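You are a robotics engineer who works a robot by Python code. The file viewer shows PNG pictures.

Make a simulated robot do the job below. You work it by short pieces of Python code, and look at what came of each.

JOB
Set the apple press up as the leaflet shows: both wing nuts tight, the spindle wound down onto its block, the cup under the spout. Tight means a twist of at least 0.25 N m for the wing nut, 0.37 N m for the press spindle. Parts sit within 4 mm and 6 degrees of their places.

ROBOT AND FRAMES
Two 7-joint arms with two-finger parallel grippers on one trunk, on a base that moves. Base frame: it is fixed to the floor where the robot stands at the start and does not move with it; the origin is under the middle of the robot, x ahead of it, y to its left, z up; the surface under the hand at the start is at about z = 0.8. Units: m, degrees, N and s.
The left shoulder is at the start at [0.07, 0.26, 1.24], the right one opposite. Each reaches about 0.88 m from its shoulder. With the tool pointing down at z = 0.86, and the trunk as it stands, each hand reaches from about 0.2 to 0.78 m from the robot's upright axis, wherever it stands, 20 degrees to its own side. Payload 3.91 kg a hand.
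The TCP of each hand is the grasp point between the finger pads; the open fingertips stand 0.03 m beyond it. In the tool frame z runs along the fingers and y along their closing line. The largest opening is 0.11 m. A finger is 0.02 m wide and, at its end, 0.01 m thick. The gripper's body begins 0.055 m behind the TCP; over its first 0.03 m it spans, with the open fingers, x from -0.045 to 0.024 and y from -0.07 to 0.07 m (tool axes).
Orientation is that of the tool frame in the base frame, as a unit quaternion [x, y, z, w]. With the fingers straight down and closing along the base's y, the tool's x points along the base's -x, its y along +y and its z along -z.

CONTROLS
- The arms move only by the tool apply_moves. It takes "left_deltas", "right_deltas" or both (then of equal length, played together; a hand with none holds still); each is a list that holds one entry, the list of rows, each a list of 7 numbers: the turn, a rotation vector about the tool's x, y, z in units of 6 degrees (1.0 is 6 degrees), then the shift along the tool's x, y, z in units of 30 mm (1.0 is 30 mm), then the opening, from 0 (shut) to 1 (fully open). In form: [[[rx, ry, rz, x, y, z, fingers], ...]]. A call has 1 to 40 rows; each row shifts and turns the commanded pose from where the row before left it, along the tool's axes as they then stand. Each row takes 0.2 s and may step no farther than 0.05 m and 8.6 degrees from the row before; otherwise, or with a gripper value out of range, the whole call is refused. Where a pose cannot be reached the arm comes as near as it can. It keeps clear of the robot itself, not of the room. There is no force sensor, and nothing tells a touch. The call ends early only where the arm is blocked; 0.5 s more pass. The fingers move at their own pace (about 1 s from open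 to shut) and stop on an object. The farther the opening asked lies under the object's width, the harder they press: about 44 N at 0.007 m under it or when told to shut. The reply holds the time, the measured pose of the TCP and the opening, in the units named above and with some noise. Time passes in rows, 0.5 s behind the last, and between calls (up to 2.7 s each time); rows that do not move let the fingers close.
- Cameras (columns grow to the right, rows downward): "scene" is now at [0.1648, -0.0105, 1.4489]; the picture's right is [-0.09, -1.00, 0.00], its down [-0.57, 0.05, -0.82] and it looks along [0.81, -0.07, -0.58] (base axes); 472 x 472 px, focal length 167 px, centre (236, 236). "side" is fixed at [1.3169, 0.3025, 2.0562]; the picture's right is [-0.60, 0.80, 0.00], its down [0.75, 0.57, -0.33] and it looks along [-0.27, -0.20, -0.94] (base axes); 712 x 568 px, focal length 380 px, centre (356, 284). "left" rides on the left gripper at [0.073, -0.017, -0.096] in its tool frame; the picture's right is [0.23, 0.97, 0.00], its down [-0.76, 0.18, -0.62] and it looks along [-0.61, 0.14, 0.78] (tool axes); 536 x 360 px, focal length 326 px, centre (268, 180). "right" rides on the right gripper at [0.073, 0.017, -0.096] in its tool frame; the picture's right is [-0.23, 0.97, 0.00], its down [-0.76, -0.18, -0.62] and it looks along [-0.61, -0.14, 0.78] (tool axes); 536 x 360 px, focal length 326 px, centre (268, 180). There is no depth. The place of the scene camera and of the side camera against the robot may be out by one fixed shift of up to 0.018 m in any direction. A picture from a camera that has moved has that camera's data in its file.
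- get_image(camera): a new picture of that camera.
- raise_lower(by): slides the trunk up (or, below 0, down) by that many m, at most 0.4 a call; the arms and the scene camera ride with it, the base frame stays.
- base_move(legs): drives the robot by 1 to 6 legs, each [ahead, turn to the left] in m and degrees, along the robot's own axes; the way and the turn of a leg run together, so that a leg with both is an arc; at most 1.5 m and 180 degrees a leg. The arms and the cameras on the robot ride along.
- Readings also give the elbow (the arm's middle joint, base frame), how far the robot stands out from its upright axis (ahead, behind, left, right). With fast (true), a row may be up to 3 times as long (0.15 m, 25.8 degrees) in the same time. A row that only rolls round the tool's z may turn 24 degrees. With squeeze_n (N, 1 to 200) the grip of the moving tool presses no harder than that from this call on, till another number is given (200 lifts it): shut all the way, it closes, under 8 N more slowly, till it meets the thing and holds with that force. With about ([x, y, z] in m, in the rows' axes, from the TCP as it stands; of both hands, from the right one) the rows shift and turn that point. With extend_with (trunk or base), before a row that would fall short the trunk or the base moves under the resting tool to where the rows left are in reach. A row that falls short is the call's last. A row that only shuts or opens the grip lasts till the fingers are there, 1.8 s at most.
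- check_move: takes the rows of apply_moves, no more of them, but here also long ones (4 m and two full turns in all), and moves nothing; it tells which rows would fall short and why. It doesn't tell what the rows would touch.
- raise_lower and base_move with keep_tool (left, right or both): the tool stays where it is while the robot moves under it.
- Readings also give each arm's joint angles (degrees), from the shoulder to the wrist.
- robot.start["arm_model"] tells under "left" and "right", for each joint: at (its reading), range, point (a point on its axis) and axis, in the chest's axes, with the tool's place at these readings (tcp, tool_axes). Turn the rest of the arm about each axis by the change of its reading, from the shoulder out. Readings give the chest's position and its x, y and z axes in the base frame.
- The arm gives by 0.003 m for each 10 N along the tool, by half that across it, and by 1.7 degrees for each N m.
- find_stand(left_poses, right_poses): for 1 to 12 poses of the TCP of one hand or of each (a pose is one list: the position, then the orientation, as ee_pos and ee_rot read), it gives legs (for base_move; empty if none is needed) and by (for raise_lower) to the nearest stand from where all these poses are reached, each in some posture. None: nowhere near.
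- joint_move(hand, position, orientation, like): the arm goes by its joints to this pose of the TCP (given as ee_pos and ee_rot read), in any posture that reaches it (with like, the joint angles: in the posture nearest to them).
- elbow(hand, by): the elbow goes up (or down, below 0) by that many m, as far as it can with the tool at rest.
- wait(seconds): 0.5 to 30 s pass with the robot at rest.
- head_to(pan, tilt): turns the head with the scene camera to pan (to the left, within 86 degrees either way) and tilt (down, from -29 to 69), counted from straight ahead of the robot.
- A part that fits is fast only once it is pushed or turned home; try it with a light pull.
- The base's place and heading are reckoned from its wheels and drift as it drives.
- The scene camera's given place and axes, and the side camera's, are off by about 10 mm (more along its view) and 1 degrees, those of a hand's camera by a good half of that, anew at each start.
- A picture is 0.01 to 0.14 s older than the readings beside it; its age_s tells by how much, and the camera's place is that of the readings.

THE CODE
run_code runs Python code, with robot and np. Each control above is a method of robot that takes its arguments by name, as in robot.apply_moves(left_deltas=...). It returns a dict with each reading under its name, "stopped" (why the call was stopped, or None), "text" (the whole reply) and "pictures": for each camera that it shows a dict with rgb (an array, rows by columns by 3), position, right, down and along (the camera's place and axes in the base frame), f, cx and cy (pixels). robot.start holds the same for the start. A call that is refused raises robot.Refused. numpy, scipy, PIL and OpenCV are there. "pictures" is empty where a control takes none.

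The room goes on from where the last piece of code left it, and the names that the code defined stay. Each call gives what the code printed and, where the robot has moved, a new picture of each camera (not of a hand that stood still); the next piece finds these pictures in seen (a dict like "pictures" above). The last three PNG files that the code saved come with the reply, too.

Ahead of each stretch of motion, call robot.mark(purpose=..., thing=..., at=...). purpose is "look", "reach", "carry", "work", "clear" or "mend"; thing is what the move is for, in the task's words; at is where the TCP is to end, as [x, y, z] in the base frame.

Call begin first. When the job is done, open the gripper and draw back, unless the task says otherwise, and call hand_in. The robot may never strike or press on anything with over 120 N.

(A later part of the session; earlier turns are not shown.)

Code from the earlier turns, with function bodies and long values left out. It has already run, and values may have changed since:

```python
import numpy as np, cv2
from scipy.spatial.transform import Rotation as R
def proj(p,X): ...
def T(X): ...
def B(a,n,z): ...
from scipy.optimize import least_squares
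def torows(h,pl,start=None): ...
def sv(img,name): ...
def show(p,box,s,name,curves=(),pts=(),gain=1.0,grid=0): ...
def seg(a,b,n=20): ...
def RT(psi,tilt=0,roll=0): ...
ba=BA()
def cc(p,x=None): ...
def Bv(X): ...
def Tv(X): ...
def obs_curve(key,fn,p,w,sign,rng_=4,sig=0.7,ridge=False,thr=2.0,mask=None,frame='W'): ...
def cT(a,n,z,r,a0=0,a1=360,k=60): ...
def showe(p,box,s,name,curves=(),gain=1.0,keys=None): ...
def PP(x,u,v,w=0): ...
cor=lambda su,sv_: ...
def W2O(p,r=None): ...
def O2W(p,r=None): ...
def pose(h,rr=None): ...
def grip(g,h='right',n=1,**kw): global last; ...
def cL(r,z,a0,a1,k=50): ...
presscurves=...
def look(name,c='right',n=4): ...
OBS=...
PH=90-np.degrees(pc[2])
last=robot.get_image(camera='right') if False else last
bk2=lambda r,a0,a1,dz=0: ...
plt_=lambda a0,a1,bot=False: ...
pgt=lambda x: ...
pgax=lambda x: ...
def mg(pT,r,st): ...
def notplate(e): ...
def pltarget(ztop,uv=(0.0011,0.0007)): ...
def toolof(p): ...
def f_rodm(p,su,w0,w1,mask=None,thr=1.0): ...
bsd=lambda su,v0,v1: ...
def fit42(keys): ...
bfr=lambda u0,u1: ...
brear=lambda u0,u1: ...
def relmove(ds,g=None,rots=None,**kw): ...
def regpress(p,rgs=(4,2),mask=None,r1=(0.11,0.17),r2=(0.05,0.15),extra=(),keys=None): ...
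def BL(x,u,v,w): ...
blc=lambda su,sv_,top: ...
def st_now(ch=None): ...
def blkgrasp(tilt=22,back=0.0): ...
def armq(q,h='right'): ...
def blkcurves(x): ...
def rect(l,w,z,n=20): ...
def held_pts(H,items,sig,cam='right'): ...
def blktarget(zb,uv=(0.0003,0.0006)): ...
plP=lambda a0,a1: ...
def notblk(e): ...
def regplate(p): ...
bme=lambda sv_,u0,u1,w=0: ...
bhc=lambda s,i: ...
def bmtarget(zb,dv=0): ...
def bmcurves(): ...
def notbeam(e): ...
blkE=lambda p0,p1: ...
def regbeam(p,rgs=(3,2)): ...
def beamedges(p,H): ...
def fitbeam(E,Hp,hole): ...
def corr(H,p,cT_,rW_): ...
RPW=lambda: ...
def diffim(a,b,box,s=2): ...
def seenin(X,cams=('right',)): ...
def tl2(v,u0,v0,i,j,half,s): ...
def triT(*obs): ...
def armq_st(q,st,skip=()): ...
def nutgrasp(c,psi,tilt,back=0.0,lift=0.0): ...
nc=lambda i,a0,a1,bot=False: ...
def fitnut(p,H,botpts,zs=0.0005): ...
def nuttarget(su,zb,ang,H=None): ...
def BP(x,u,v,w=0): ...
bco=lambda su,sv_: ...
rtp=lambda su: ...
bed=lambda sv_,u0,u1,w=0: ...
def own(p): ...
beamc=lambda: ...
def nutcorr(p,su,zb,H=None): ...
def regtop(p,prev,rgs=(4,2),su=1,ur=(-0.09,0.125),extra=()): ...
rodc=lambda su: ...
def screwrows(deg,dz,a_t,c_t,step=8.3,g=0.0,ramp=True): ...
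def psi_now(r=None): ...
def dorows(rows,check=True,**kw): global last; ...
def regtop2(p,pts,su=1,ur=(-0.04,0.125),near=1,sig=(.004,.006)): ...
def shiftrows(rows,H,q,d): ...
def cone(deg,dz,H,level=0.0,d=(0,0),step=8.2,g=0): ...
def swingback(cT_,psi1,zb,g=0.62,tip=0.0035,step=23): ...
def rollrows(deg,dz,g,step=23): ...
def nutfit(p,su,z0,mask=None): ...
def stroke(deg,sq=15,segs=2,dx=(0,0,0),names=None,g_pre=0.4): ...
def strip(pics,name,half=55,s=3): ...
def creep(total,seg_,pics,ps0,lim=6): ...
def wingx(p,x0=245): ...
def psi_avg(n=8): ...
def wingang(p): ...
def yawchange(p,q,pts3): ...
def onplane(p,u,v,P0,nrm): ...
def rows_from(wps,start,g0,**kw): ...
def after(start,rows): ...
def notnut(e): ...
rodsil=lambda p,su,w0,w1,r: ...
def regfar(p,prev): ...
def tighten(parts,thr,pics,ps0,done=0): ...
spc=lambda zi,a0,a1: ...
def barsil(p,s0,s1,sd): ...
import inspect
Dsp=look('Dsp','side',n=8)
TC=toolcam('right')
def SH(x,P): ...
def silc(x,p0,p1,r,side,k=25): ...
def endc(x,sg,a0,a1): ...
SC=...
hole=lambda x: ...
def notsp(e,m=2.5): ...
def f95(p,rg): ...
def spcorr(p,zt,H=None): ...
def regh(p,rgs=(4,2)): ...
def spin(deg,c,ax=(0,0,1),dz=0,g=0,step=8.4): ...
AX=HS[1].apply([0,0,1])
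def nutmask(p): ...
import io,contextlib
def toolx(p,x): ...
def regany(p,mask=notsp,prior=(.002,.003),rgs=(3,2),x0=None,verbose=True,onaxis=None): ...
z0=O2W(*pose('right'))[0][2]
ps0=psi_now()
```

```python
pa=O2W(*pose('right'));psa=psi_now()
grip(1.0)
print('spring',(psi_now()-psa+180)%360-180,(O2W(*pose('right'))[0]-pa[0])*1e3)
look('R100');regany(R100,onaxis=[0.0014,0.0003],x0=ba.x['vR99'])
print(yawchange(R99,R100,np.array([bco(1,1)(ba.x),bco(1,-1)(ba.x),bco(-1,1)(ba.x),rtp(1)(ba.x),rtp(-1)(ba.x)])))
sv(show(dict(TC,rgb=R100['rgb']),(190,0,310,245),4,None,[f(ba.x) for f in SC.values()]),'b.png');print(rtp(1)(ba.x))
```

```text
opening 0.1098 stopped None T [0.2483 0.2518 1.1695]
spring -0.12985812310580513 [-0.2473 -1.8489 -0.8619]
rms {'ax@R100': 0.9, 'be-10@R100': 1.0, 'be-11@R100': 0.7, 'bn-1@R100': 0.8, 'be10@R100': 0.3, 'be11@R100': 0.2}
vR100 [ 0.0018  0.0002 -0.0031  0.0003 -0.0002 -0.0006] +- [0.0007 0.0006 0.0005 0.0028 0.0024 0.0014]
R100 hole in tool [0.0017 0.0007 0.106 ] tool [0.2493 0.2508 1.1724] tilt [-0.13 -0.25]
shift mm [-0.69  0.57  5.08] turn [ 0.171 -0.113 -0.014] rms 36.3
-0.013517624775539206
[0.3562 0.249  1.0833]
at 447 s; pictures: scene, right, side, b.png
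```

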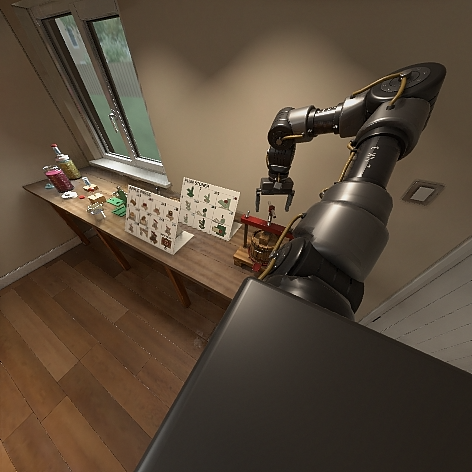

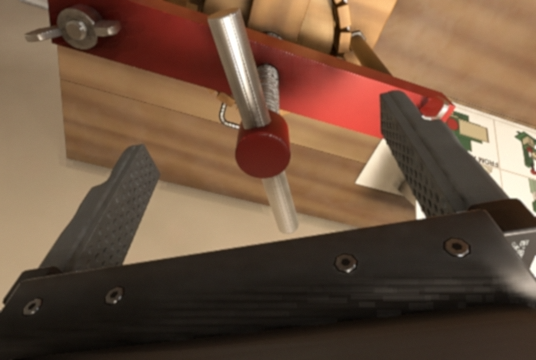

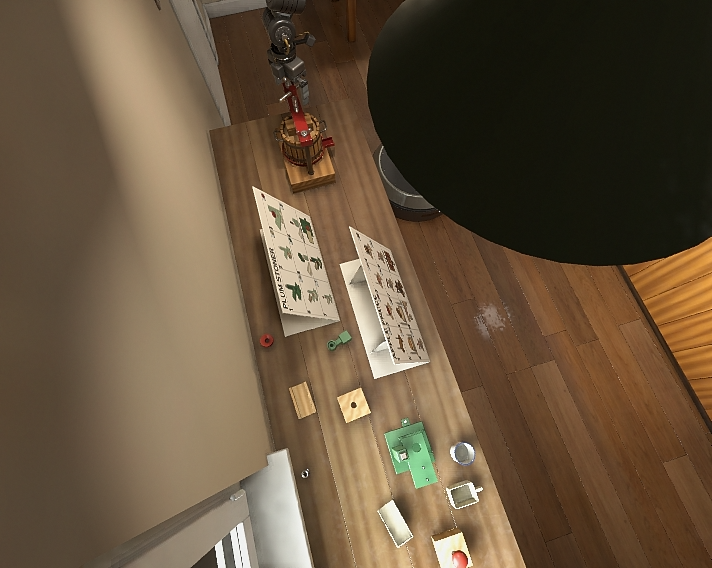

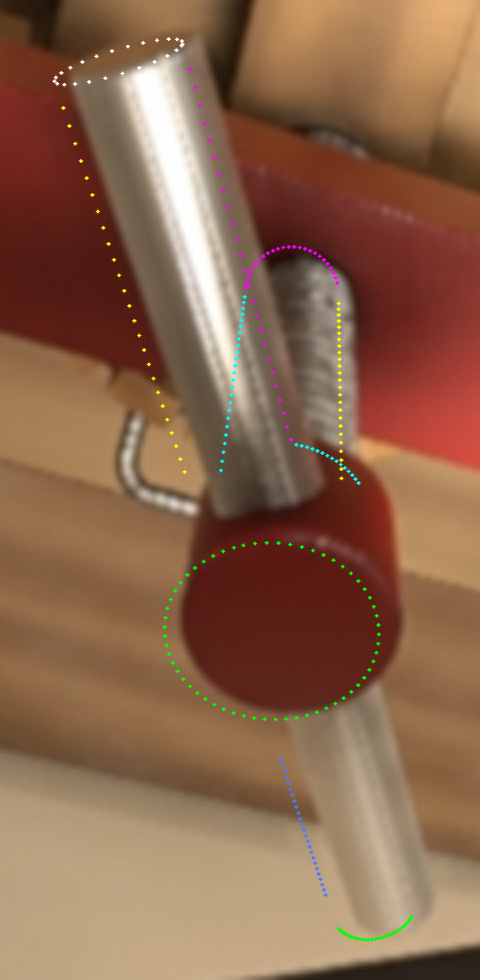

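```python
C0=BP(ba.x,0,0).copy();uv_=lambda ph:np.array([np.cos(np.radians(ph)),-np.sin(np.radians(ph)),0.])
def crankpose(ph,r,ps,ztip):
    pT=np.array([C0[0],C0[1],ztip+0.03+0.0008])+r*uv_(ph)-0.060*uv_(ps+90);return pT,RT(ps)
ps0=psi_now()-360;BAR0=ps0;ZB0=1.1472
steps=np.r_[14,24,[30]*35,24,14,5];ph=ps0+90-np.cumsum(steps);N=len(ph)
wps_=np.r_[0,0.4,0.8,[1]*34,0.8,0.4,0.1];pss=ps0+(215-ps0)*np.cumsum(wps_)/wps_.sum()
rr=np.interp(ps0+90-ph,[0,60],[0.06,0.041]);turned=np.maximum(0,BAR0-(ph-20))
zt=ZB0-0.008*turned/360-np.interp(np.arange(N),[-1,2],[0.008,0.011])
pl=[crankpose(*a) for a in zip(ph,rr,pss,zt)]
rows=torows('right',[(*W2O(B(*p_),r_),1.0) for p_,r_ in pl]);A=np.array(rows)
print(N,'max turn',(np.linalg.norm(A[:,:3],axis=1)*6).max(),'max shift',(np.linalg.norm(A[:,3:6],axis=1)*0.03).max(),'turned',turned[-1],'last ph',ph[-1]%360,'ztip',zt[-1])
print(robot.check_move(right_deltas=[rows])['text'][:600])
idle=np.array([p_-0.06*uv_(s+90) for (p_,_),s in zip(pl,pss)]);print('idle r min',np.linalg.norm(idle[:,:2]-C0[:2],axis=1).round(3))
```

```text
40 max turn 7.527784496468943 max shift 0.029106215884237126 turned 1061.0 last ph 339.2358658788853 ztip 1.1126222222222224
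every row is in reach
idle r min [0.067 0.09  0.118 0.142 0.157 0.161 0.151 0.13  0.104 0.083 0.082 0.102 0.128 0.15  0.16  0.158 0.144 0.12  0.094 0.079 0.088 0.113 0.138 0.155 0.161 0.154
 0.135 0.109 0.086 0.08  0.097 0.124 0.146 0.159 0.16  0.147 0.125 0.104 0.092 0.089]
at 447 s; pictures: scene, side
```

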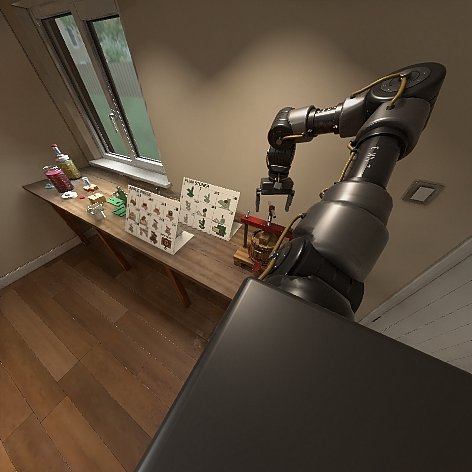

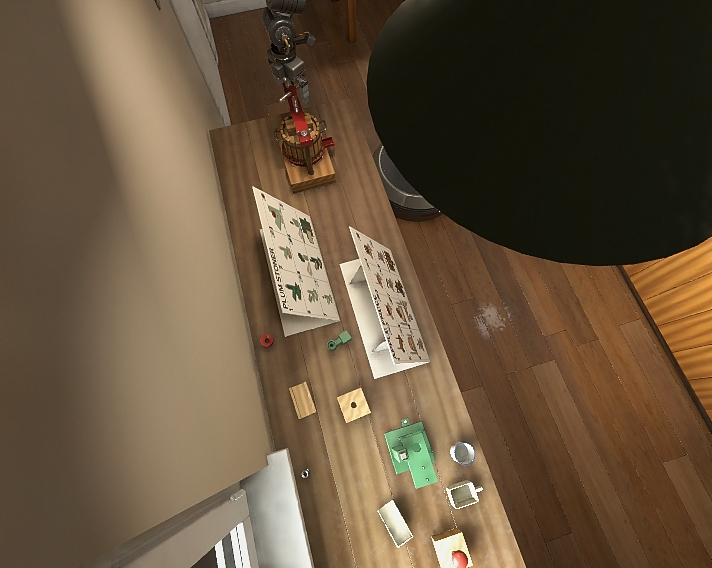

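```python
dorows(rows[:12]);look('R101')
def spcurves(zb,beta):
    c=np.array([C0[0],C0[1],zb]);return [seg(c-0.0552*uv_(beta),c+0.0552*uv_(beta),20),cT(C0[0],C0[1],zb+0.0113,0.0115,k=30)]
k=11;showe(R101,(0,0,536,300),2.4,'a.png',[beamc(),*spcurves(ZB0-0.008*turned[k]/360,BAR0-turned[k])],gain=1.2);print(pl[k][0])
```

```text
12 rows T [0.2926 0.2734 1.161 ] psi 17.23 open 0.1098 q [5.5, 123.4, -34.5, 99.2, -57.5, 28.7, 78.3] t 450.1
[0.2913 0.274  1.161 ]
at 450 s; pictures: scene, right, side, a.png
```

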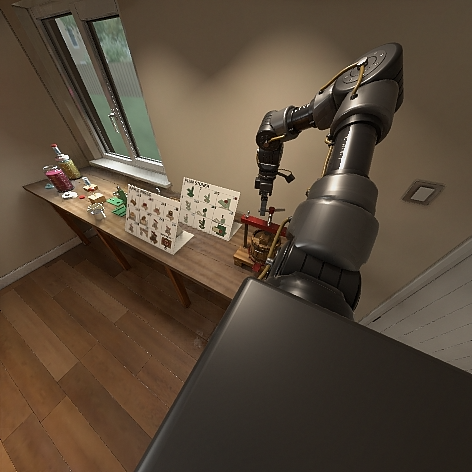

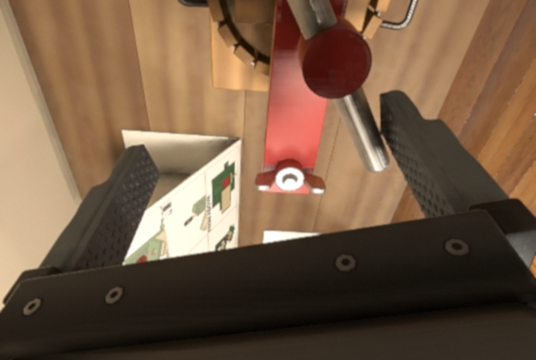

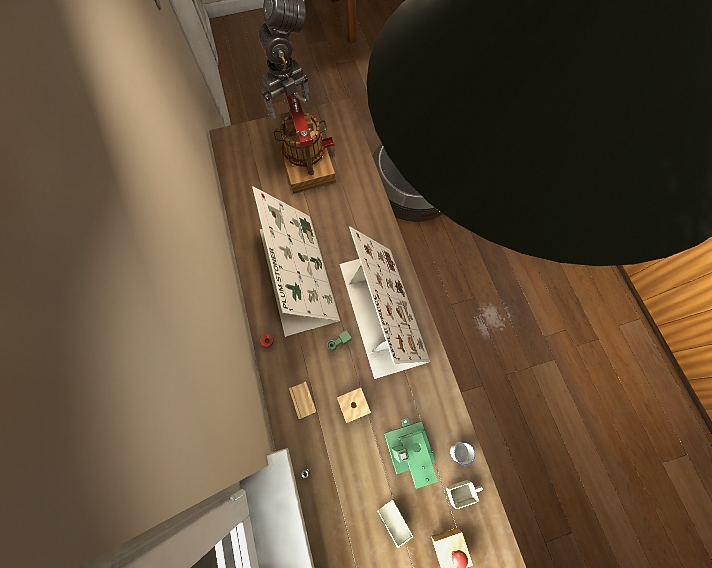

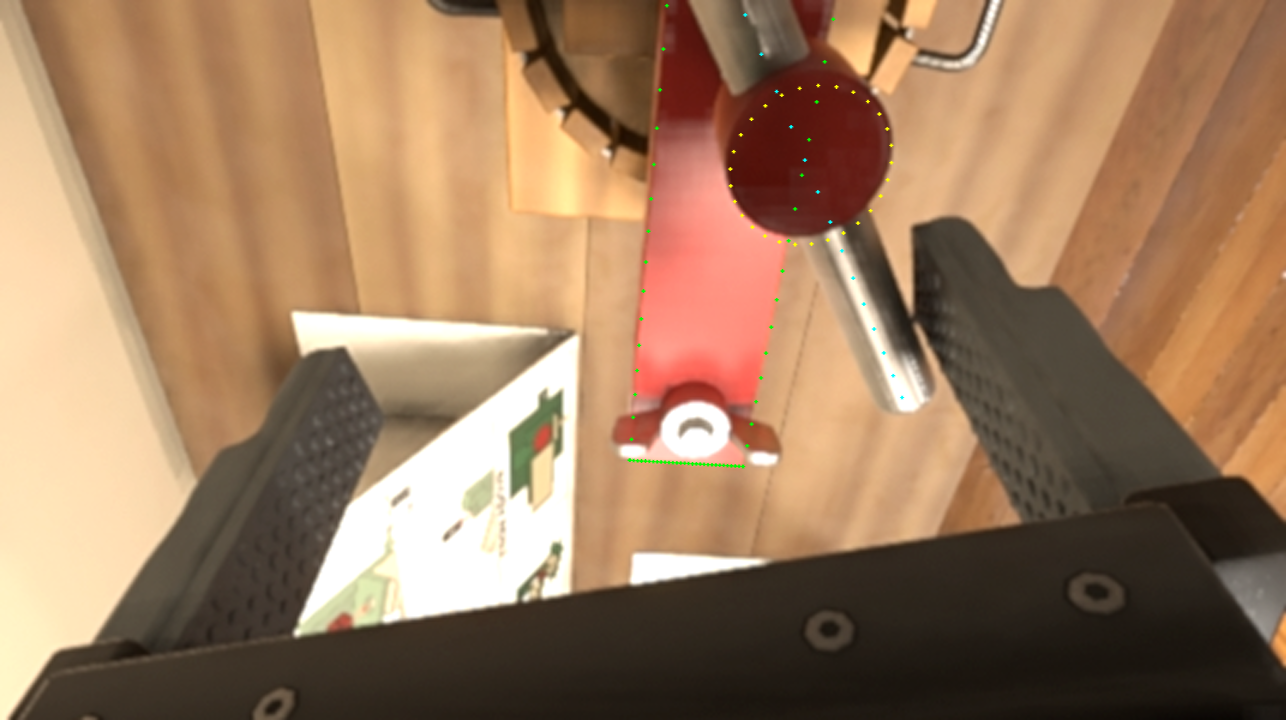

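```python
def crank(total,ps_end,r0,r1,below,nroll=None,step=30):
    global PH,PSC,PL
    n=int(np.ceil(total/step))+2;w=np.ones(n);w[0]=w[-1]=0.35;w[1]=w[-2]=0.75;ph=PH-total*np.cumsum(w)/w.sum()
    m=nroll or n;v=np.ones(m);v[0]=v[-1]=0.4;v=np.r_[v,np.zeros(n-m)];pss=PSC+(ps_end-PSC)*np.cumsum(v)/v.sum()
    rr=np.interp(np.arange(n),[-1,2],[r0,r1]);tn=BAR0-(ph-21);zt=ZB0-0.008*tn/360-np.interp(np.arange(n),[-1,n-1],below)
    PL=[crankpose(*a) for a in zip(ph,rr,pss,zt)];PH=ph[-1];PSC=pss[-1]
    print('turned',tn[-1],'ph',PH%360,'ztip',zt[-1]);return torows('right',[(*W2O(B(*p_),r_),1.0) for p_,r_ in PL]),tn[-1]
PH=ph[11];PSC=pss[11];print(PH%360,PSC,turned[11])
rows,TN=crank(1010,215,0.041,0.038,[0.011,0.011],nroll=27);A=np.array(rows);print(len(rows),(np.linalg.norm(A[:,:3],axis=1)*6).max())
dorows(rows);look('R102');print(PL[-1][0])
showe(R102,(0,0,536,300),2.4,'a.png',[beamc(),*spcurves(ZB0-0.008*TN/360,BAR0-TN)],gain=1.2);
```

```text
52.23586587888525 17.019267742867996 268.0
turned 1279.0 ph 122.2358658788853 ztip 1.107777777777778
36 7.673671792912151
36 rows T [0.1922 0.1692 1.1378] psi 214.24 open 0.1098 q [15.7, 136.5, -56.2, 131.8, -37.8, 14.5, -105.3] t 457.8
[0.1939 0.1678 1.1386]
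at 458 s; pictures: scene, right, side, a.png
```

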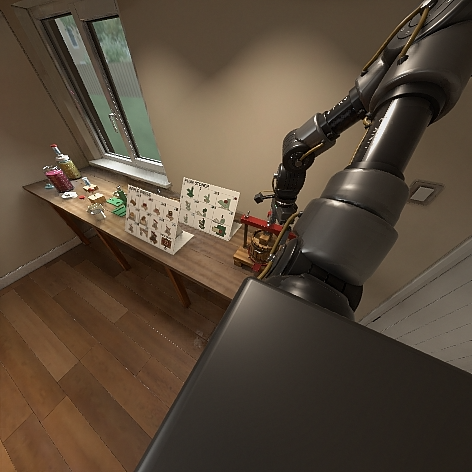

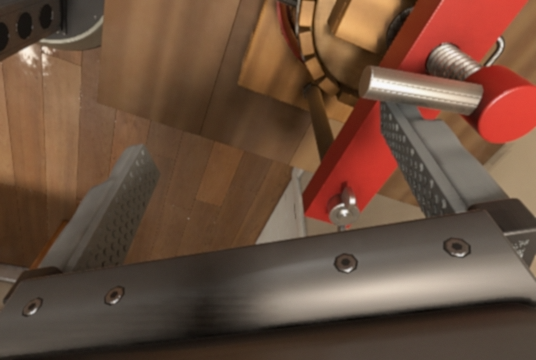

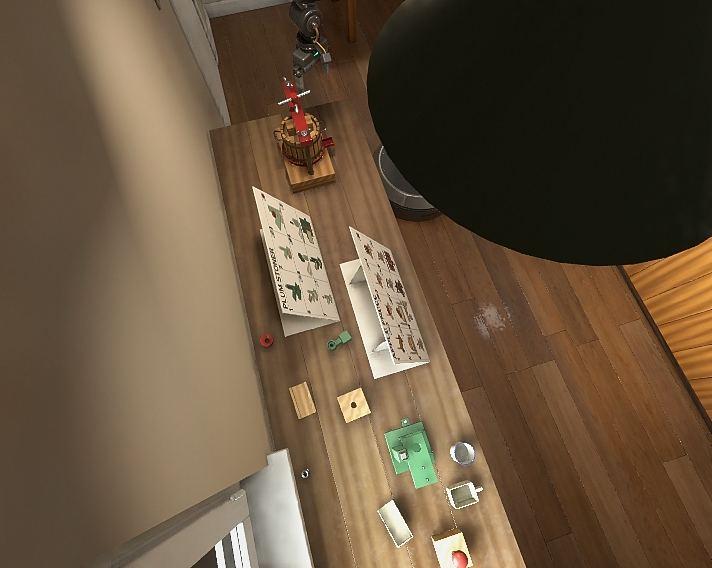

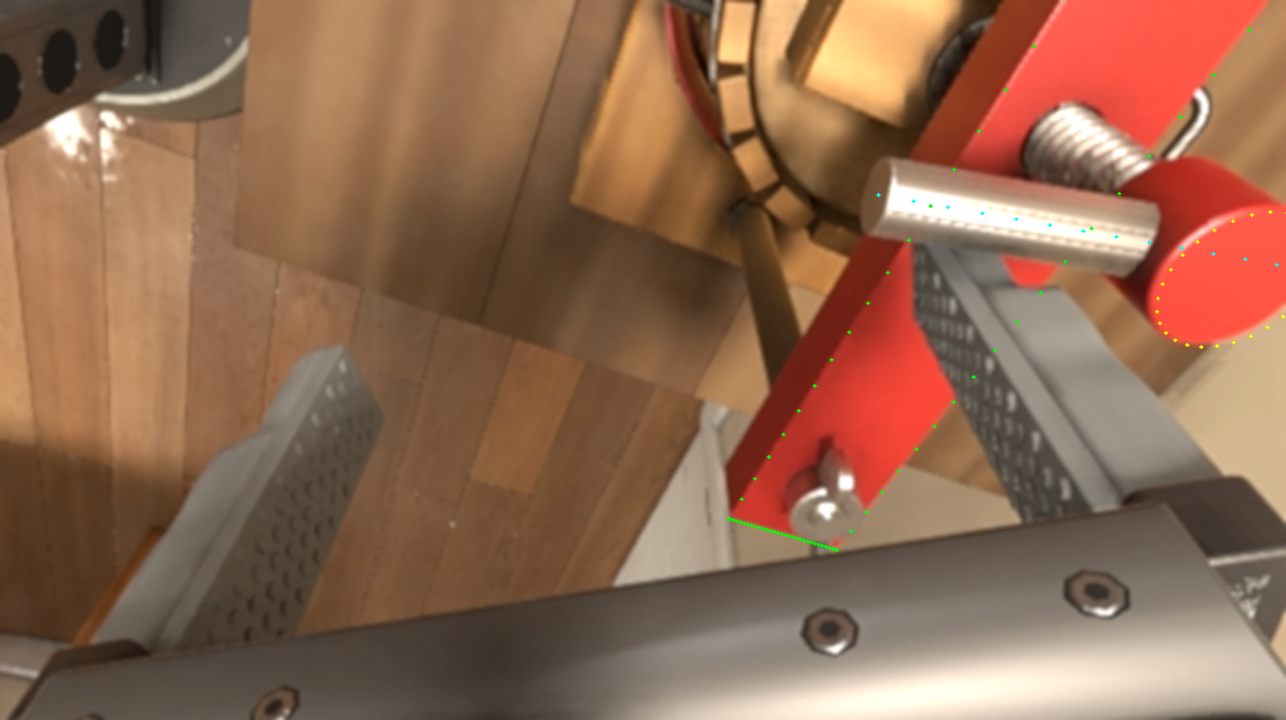

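```python
def silW(p,x,P,r,side):
    ax=P[-1]-P[0];ax/=np.linalg.norm(ax);d=P-Tv(cc(p,x)['position']);d-=np.outer(d@ax,ax);L=np.linalg.norm(d,axis=1,keepdims=True);d/=L;s_=r/L
    return P+r*(side*np.sqrt(1-s_**2)*np.cross(ax,d)-s_*d)
def spfit(p,zb,beta,rgs=(4,2),show_=True,hub=True):
    nm='s'+p['name'];ba.add(nm,[zb,np.radians(beta)],[.003,.1])
    cen=lambda x:np.r_[BP(x,0,0)[:2],x[nm][0]];ud=lambda x:uv_(np.degrees(x[nm][1]))
    cv={'ht':lambda x:cT(*cen(x)[:2],x[nm][0]+0.0113,0.0115,k=50)}
    for sg in(1,-1):
        for sd in(1,-1): cv[f'br{sg}{sd}']=lambda x,sg=sg,sd=sd:silW(p,x,cen(x)+np.outer(sg*np.linspace(0.02,0.052,20),ud(x)),0.0059,sd)
    def hull():
        c=cen(ba.x);u=ud(ba.x);P1=np.vstack([c+sg*0.056*u+0.007*np.array(d) for sg in(1,-1) for d in((0,0,1),(0,0,-1),np.cross(u,[0,0,1]),-np.cross(u,[0,0,1]))]);P2=np.vstack([cT(*c[:2],c[2]+0.0113,0.012,k=16),cT(*c[:2],c[2]-0.011,0.012,k=16)]);P3=np.vstack([cT(*c[:2],c[2],0.008,k=16),cT(*c[:2],1.0667,0.008,k=16)])
        hs=[cv2.convexHull(proj(cc(p),Bv(P)).astype(np.float32)) for P in(P1,P2,P3)]
        return lambda e,idx=(0,1,2):np.array([all(cv2.pointPolygonTest(hs[i],(float(a),float(b)),True)<-2 for i in idx) for a,b in e])
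    mk=hull();regany(p,mask=mk,rgs=(4,3,2),verbose=False)
    for rg in rgs:
      with contextlib.redirect_stdout(io.StringIO()):
        mk=hull();obs_curve('bhc',hole,p,[1,0,0],0,2,mask=lambda e:mk(e,(0,1))&(np.linalg.norm(e-proj(cc(p),Bv(cen(ba.x))),axis=1)>np.linalg.norm(proj(cc(p),Bv(BP(ba.x,0,0)))-proj(cc(p),Bv(cen(ba.x))))+2))
        for k,f in cv.items():
            if k=='ht': obs_curve(k,f,p,[1,-1,0] if 0 else [1,-0.5,-0.5],0,rg,thr=1)
            else: obs_curve(k,f,p,[1,1,1],0,rg,mask=lambda e:mk(e,(1,)))
      ba.solve([nm,'v'+p['name']],own(p),verbose=rg==rgs[-1])
    ba.p(nm,'v'+p['name']);tl=toolof(p)
    print('hub top',ba.x[nm][0]+0.0113,'bar',np.degrees(ba.x[nm][1])%180,'tool',T(tl[0]),'reading',T(O2W(*pose('right'))[0]))
    if show_: showe(p,(0,0,536,300),2.4,'a.png',[beamc(),hole(ba.x),*[f(ba.x) for f in cv.values()]],gain=1.1)
    return ba.x[nm][0],np.degrees(ba.x[nm][1])
zb,be=spfit(R102,ZB0-0.008*TN/360,BAR0-TN);print('pitch',(ZB0-zb)/(BAR0-be)*360)
```

```text
R102 hole in tool [0.002  0.0982 0.07  ] tool [0.1918 0.1688 1.1364] tilt [ 0.02 -0.08]
rms {'be-10@R102': 0.6, 'be-11@R102': 2.4, 'bn-1@R102': 0.6, 'be10@R102': 0.2, 'be11@R102': 0.1, 'bhc@R102': 0.4, 'ht@R102': 1.2, 'br11@R102': 0.3, 'br1-1@R102': 1.4}
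sR102 [  1.118  -23.3695] +- [0.0003 0.0042]
vR102 [ 0.001  -0.0005 -0.0014 -0.0021 -0.0054  0.0025] +- [0.0005 0.0006 0.0003 0.0021 0.0021 0.0021]
hub top 1.1293057511087996 bar 101.02767838347404 tool [0.1925 0.1692 1.1364] reading [0.1922 0.1692 1.1378]
pitch 0.008215964925466734
at 458 s; pictures: a.png
```

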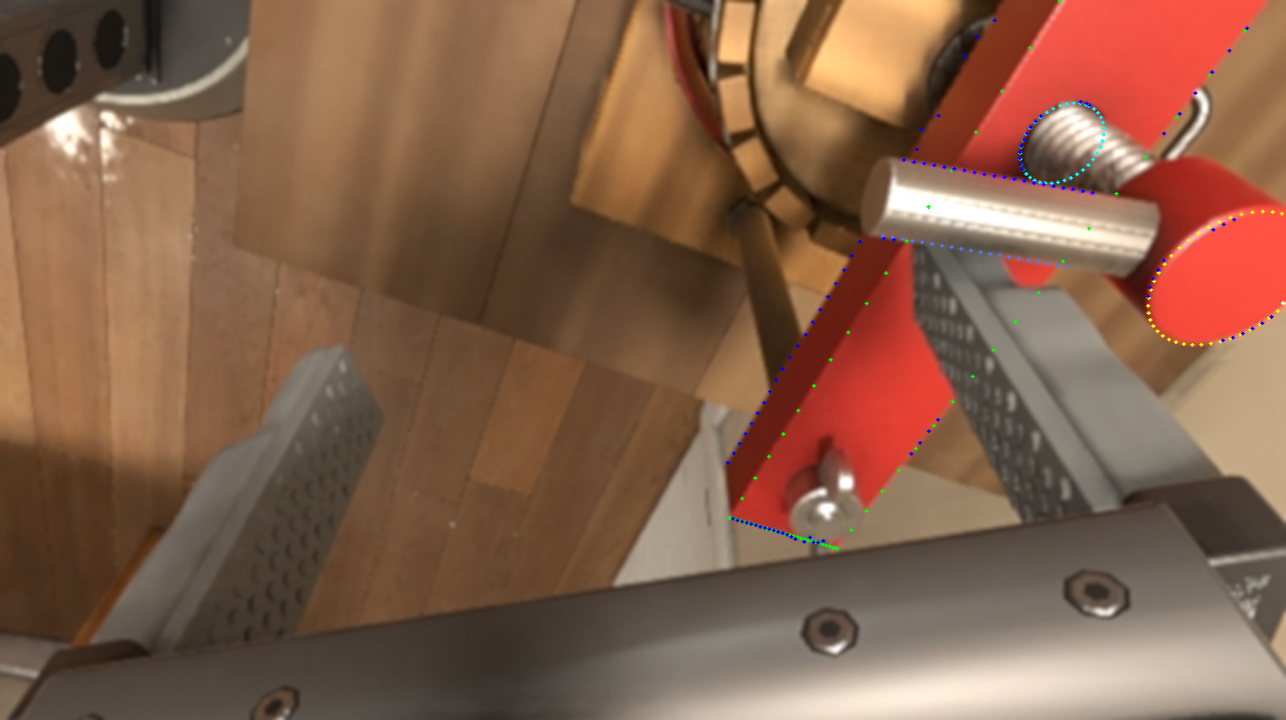

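```python
print('nut top',OBS['nutA'][:,2].max(),OBS['nutB'][:,2].max())
ZB0=ZB0-0.0005
rows,TN=crank(392,249,0.038,0.038,[0.0105,0.0075],nroll=10)
dorows(rows);look('R103');print(PL[-1][0])
zb,be=spfit(R103,ZB0-0.008*TN/360,BAR0-TN)
```

```text
nut top 1.09 1.09
turned 1671.0 ph 90.2358658788853 ztip 1.1020666666666667
16 rows T [0.1962 0.1947 1.1347] psi 248.77 open 0.1098 q [12.6, 136.9, -58.8, 127.3, -33.0, 16.1, -143.1] t 461.4
[0.1924 0.1895 1.1329]
R103 hole in tool [-0.0312  0.0675  0.0722] tool [0.1959 0.1951 1.1374] tilt [0.86 0.25]
rms {'be-10@R103': 0.7, 'be-11@R103': 1.8, 'bn-1@R103': 0.5, 'be10@R103': 1.3, 'be11@R103': 2.5, 'ht@R103': 1.4, 'br11@R103': 1.9, 'br1-1@R103': 1.6, 'br-11@R103': 1.8}
sR103 [  1.1084 -30.2256] +- [0.0005 0.0034]
vR103 [-0.0008  0.0012 -0.0014 -0.0015 -0.0002 -0.0037] +- [0.0006 0.0006 0.0007 0.0027 0.0026 0.0019]
hub top 1.1196827482866147 bar 68.19826731200965 tool [0.1958 0.1952 1.1372] reading [0.1962 0.1947 1.1347]
at 461 s; pictures: scene, right, side, a.png
```

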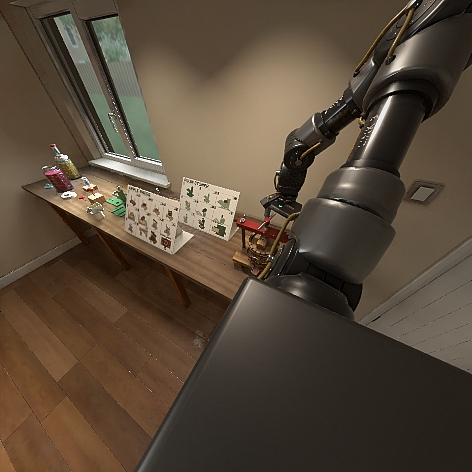

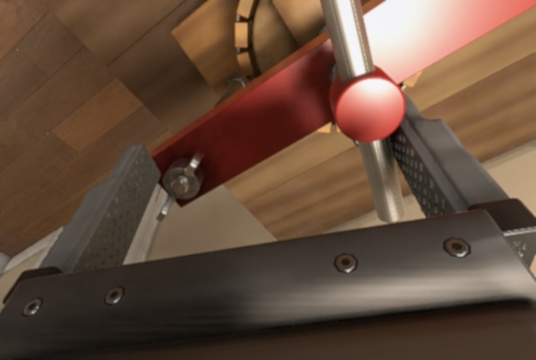

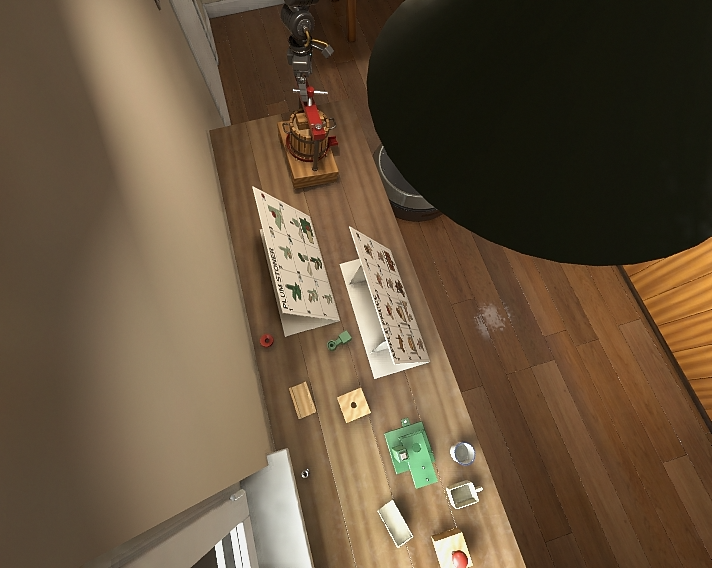

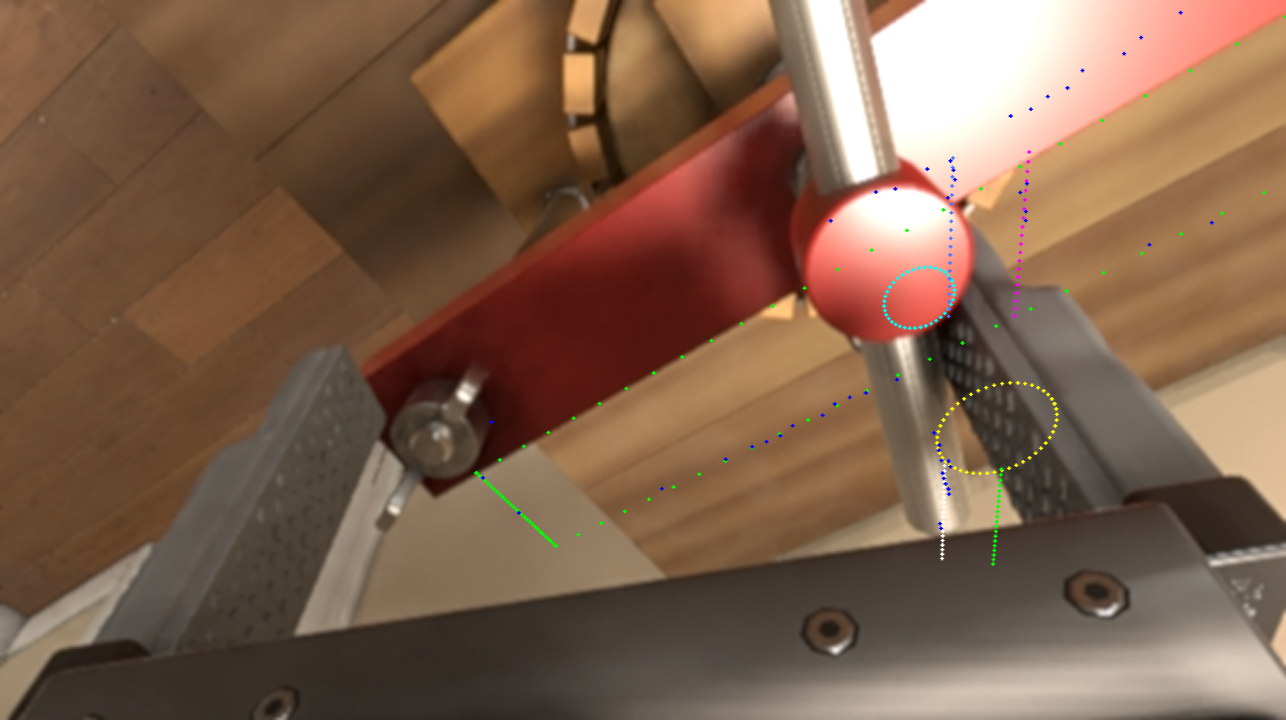

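```python
D103=look('D103','side',n=8);S103=look('S103','scene',n=8)
box=(255,70,365,205)
sv(np.hstack([show(Dsp,box,6,None,gain=1.3),show(D103,box,6,None,gain=1.3)]),'a.png')
sv(show(S103,(220,185,310,290),9,None,gain=1.6),'b.png')
sv(show(R103,(130,0,470,240),4,None,gain=1.2),'c.png')
print(last['text']);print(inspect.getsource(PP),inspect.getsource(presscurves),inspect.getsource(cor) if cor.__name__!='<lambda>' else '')
```

```text
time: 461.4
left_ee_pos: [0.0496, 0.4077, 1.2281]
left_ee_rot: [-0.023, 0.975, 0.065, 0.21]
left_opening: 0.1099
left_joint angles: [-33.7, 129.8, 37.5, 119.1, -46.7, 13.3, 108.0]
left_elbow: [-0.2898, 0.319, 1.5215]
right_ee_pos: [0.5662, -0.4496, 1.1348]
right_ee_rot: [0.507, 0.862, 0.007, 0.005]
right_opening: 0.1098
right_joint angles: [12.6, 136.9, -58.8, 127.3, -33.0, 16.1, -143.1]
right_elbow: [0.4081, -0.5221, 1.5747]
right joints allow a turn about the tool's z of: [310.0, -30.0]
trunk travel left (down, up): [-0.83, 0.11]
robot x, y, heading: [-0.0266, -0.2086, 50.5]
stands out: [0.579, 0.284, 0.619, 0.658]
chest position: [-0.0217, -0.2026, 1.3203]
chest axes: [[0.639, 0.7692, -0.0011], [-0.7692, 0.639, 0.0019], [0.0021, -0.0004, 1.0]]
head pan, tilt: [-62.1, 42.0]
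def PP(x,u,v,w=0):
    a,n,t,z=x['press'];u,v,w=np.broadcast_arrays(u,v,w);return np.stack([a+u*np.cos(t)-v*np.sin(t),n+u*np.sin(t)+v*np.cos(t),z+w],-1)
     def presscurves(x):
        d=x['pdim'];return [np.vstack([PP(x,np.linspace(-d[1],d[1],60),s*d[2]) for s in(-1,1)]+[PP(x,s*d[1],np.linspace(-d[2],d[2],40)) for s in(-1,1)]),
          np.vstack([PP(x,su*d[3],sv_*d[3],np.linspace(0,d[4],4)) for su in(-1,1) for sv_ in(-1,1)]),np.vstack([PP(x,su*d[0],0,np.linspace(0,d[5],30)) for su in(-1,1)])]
at 461 s; pictures: a.png, b.png, c.png
```

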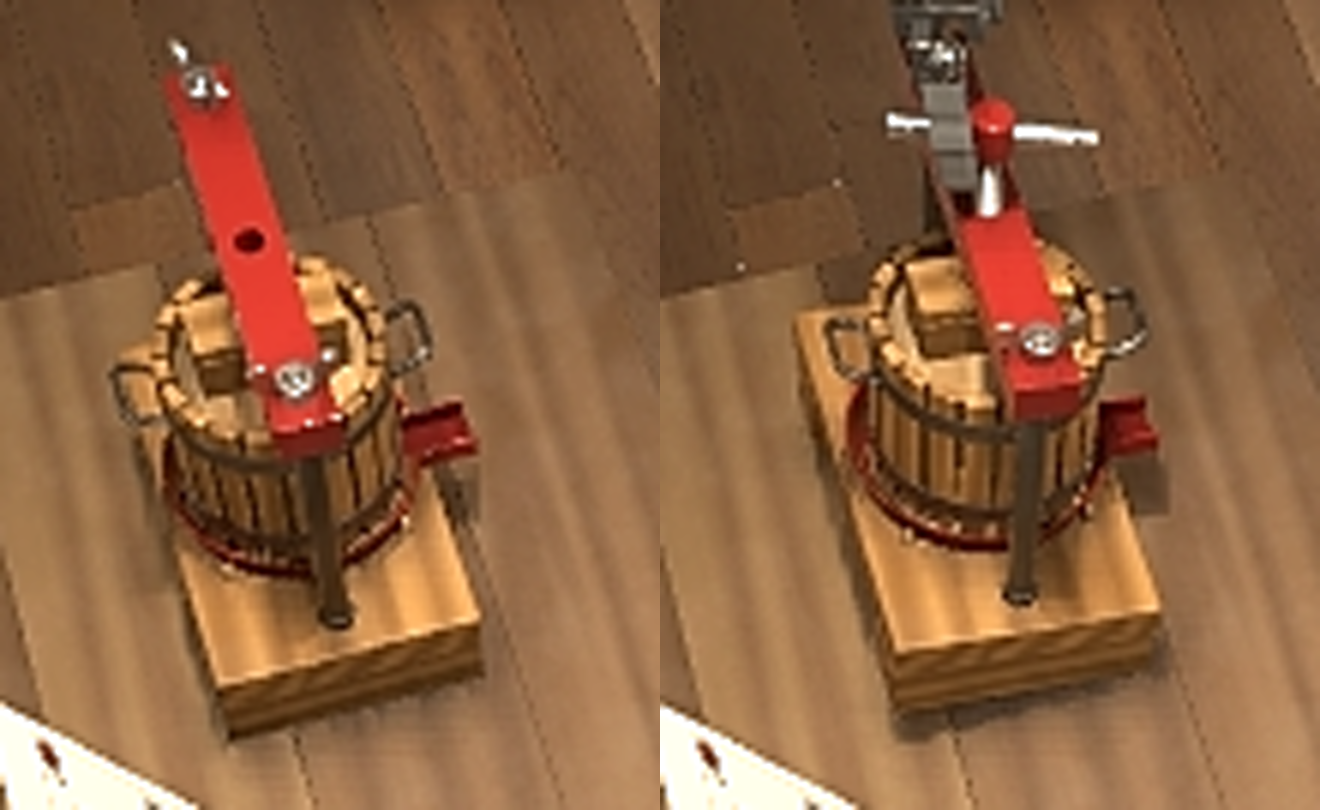

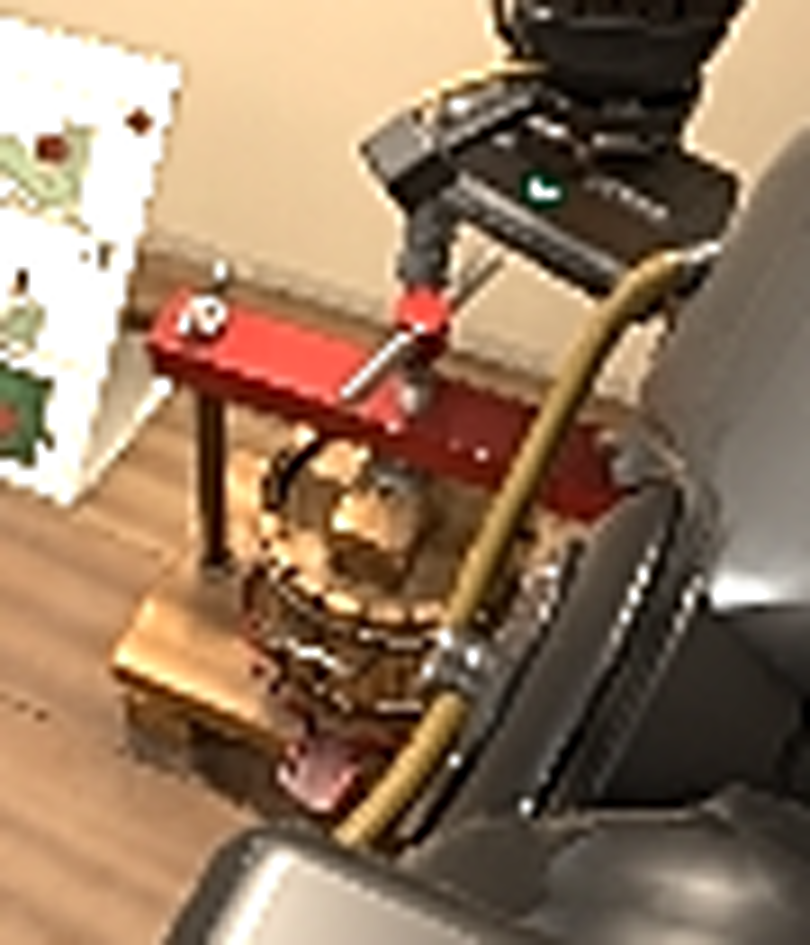

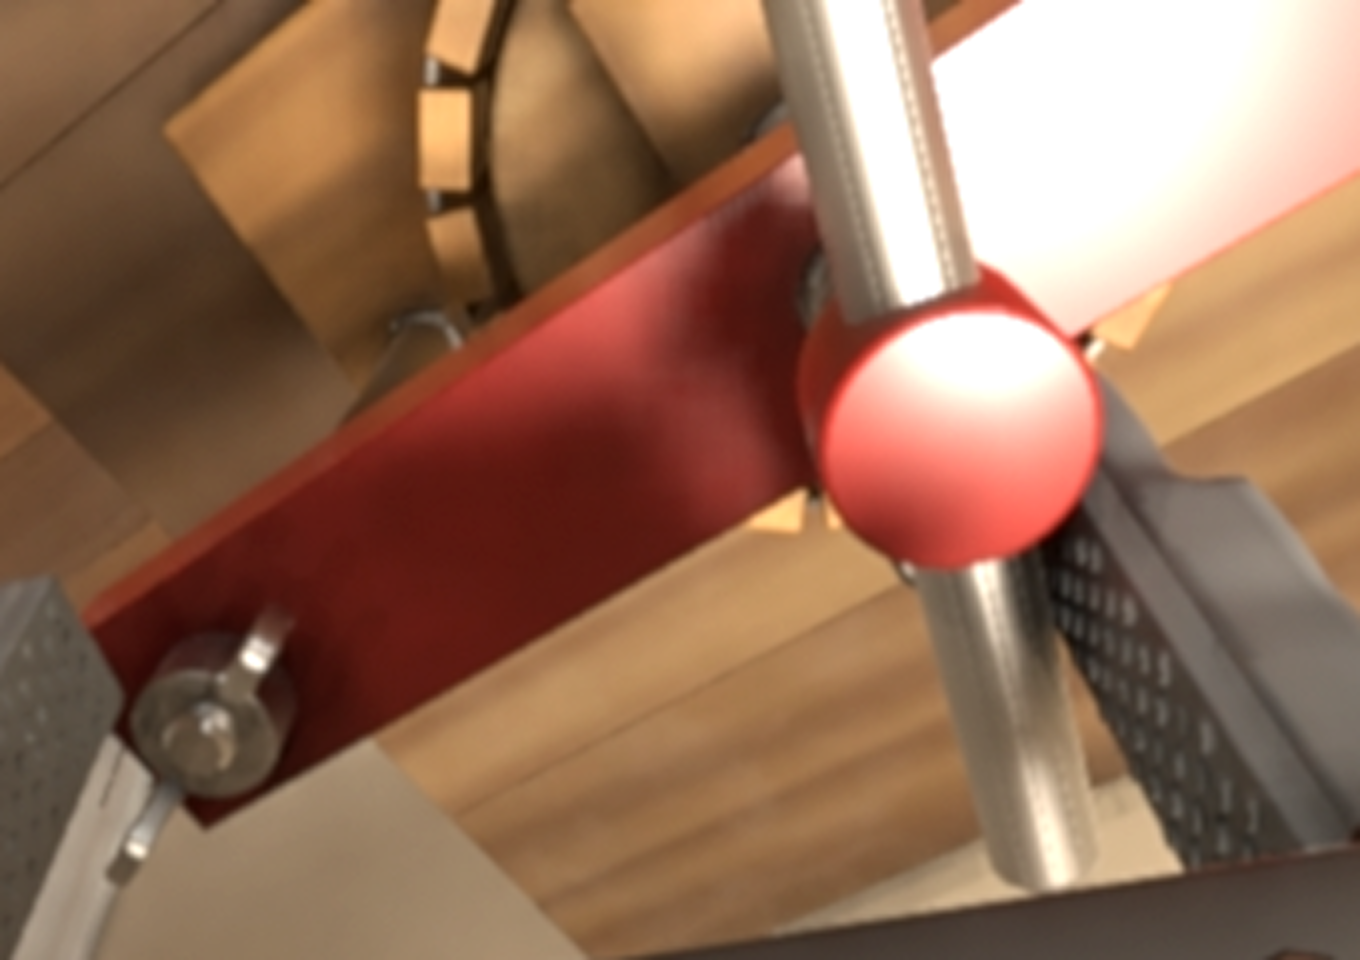

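```python
d=ba.x['pdim'];print('pdim',d,'bm2',ba.x['bm2'])
PW0=lambda u,v,w:PP(ba.x,u,v,w)   # v>0 is the rear
hb=ba.x['bm2'][4]
side_pts=[((d[1],d[2],0),(292,184.7),(293.8,178.7)),((d[1],-d[2],0),(334.7,174.2),(338.3,171.3)),((0.1083,0,ba.x['bm2'][5]),(304,133.3),(318.5,126.7)),
 ((0.1306,0.019,hb),(300.3,141.7),(313.7,135.3)),((0.1306,-0.019,hb),(311.7,139.3),(324.7,133.3))]
for X,a_,b_ in side_pts: print(proj(cc(Dsp),Bv(PW0(*X)))-a_)
off=np.mean([np.array(a_)-proj(cc(Dsp),Bv(PW0(*X))) for X,a_,b_ in side_pts],0)
for k in own(R103): ba.obs.pop(k)
ba.x['vR103']=np.zeros(6)
P0=PW0(0,0,0)
def TP(v,X): return P0+v[:3]+R.from_rotvec(v[3:6]).apply(np.array(X,float))   # in (a,n,z) numbers
def f(v):
    r=[]
    for X,a_,b_ in side_pts: r.append((proj(cc(D103),Bv(TP(v,X)))+(np.array(a_)-proj(cc(Dsp),Bv(PW0(*X))))-b_)/0.5)
    r.append((proj(cc(D103),Bv(TP(v,(-d[1],d[2],0))))+off-(277.8,122.5))/0.7)
    r.append((proj(cc(D103),Bv(TP(v,(0,0,v[6]))))+off-(310.3,88.7))/0.7)
    u=np.array([np.cos(v[7]),-np.sin(v[7]),0])
    for sg,q in((1,(328,93)),(-1,(293,90.3))): r.append((proj(cc(D103),Bv(TP(v,sg*0.0552*u+[0,0,v[6]-0.0113])))+off-q)/0.8)
    for X,q in(((-0.1306,0.019,hb),(181.75,207)),((-0.1083,0,ba.x['bm2'][5]),(180,185)),((-d[1],-d[2],0),(170.75,32.5)),((0,0,v[6]),(370,109.3)),(-0.0552*u+[0,0,v[6]-0.0113],(391,215))):
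        r.append((proj(cc(R103),Bv(TP(v,X)))-q)/1.5)
    return np.concatenate(r)
s=least_squares(f,[0,-0.01,0.01,0.14,0,0,0.255,1.3],x_scale=[.01]*3+[.05]*3+[.01,.05]);V103=s.x
print(s.x.round(4),'rot deg',np.degrees(s.x[3:6]).round(2),'hub top upright z',s.x[6]+P0[2],'bar',np.degrees(s.x[7]));print(s.fun.round(1))
for nm,X in(('hub',(0,0,s.x[6])),('bar c',(0,0,s.x[6]-0.0113)),('nutL',(-0.1083,0,0.222)),('foot FL',(-d[1],-d[2],-0.069)),('foot FR',(d[1],-d[2],-0.069)),('foot RL',(-d[1],d[2],-0.069)),('foot RR',(d[1],d[2],-0.069))): print(nm,TP(s.x,X))
p,r=O2W(*pose('right'));print('fingers',T(p+r.apply([0,0.06,0.03])),T(p+r.apply([0,-0.06,0.03])))
```

```text
pdim [0.1083 0.1339 0.084  0.0572 0.0112 0.2154] bm2 [0.0007 0.0003 0.0016 0.1306 0.1984 0.2154]
[-0.6412 -0.5521]
[ 0.5368 -1.5297]
[ 0.1006 -1.7299]
[0.5034 0.4374]
[ 0.5675 -0.0413]
[-0.0029 -0.0146  0.0134  0.1626  0.0041  0.0019  0.2589  1.3341] rot deg [9.32 0.24 0.11] hub top upright z 1.126844811579665 bar 76.43863925614616
[ 2.1  0.  -0.7  3.   0.   0.2  0.3 -1.1  1.1  0.8 -1.3 -0.6 -0.2  0.4 -0.9  0.4 -0.7  0.3 -0.7  0.3 -1.  -0.1 -0.   0.   0.4  0.8 -0.1 -0.3]
hub [0.2461 0.1921 1.1369]
bar c [0.2461 0.194  1.1257]
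nutL [0.1376 0.1979 1.1008]
foot FL [0.1109 0.1621 0.8002]
foot FR [0.3788 0.1627 0.7991]
foot RL [0.1106 0.3278 0.8274]
foot RR [0.3785 0.3284 0.8263]
fingers [0.2526 0.2166 1.1057] [0.1408 0.1732 1.1037]
at 461 s; pictures: none, as the robot has not moved
```

```python
robot.mark(purpose='mend',thing='apple press',at=[float(v) for v in W2O(B(0.197,0.255,1.13),RT(249))[0]])
piv=np.array([0.1624,0.7995]);c0_=np.array([0.2066,1.120])-piv
def arc(th):
    t=np.radians(9.3-th);return np.array([c0_[0]*np.cos(t)+c0_[1]*np.sin(t),-c0_[0]*np.sin(t)+c0_[1]*np.cos(t)])-c0_
ths=np.array([9.0,8.4,7.6,6.7,5.8,4.9,4.0,3.2,2.5,1.9,1.4,1.0,0.65,0.3,0,-0.3,-0.6,-0.9,-1.2,-1.5])
ds=[np.array([0.0035*min(1,(9.3-t)/6),arc(t)[0],0.35*arc(t)[1]]) for t in ths];print(ds[-1],arc(0))
p,r=O2W(*pose('right'));p=T(p)
rows=torows('right',[(*W2O(B(*(p+k)),r),1.0) for k in ds])
dorows(rows);look('R104');D104=look('D104','side',n=8)
box=(255,70,365,205)
sv(np.hstack([show(Dsp,box,6,None,gain=1.3),show(D104,box,6,None,gain=1.3)]),'b.png')
showe(R104,(0,0,536,300),2.4,'a.png',[beamc(),*spcurves(1.1145,76.4)],gain=1.1);
```

```text
[ 0.0035  0.0593 -0.0049] [ 0.0512 -0.0114]
20 rows T [0.1969 0.2483 1.1267] psi 249.29 open 0.1098 q [10.6, 133.1, -60.9, 115.4, -33.2, 22.3, -150.4] t 465.9
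at 466 s; pictures: scene, right, side, b.png, a.png
```

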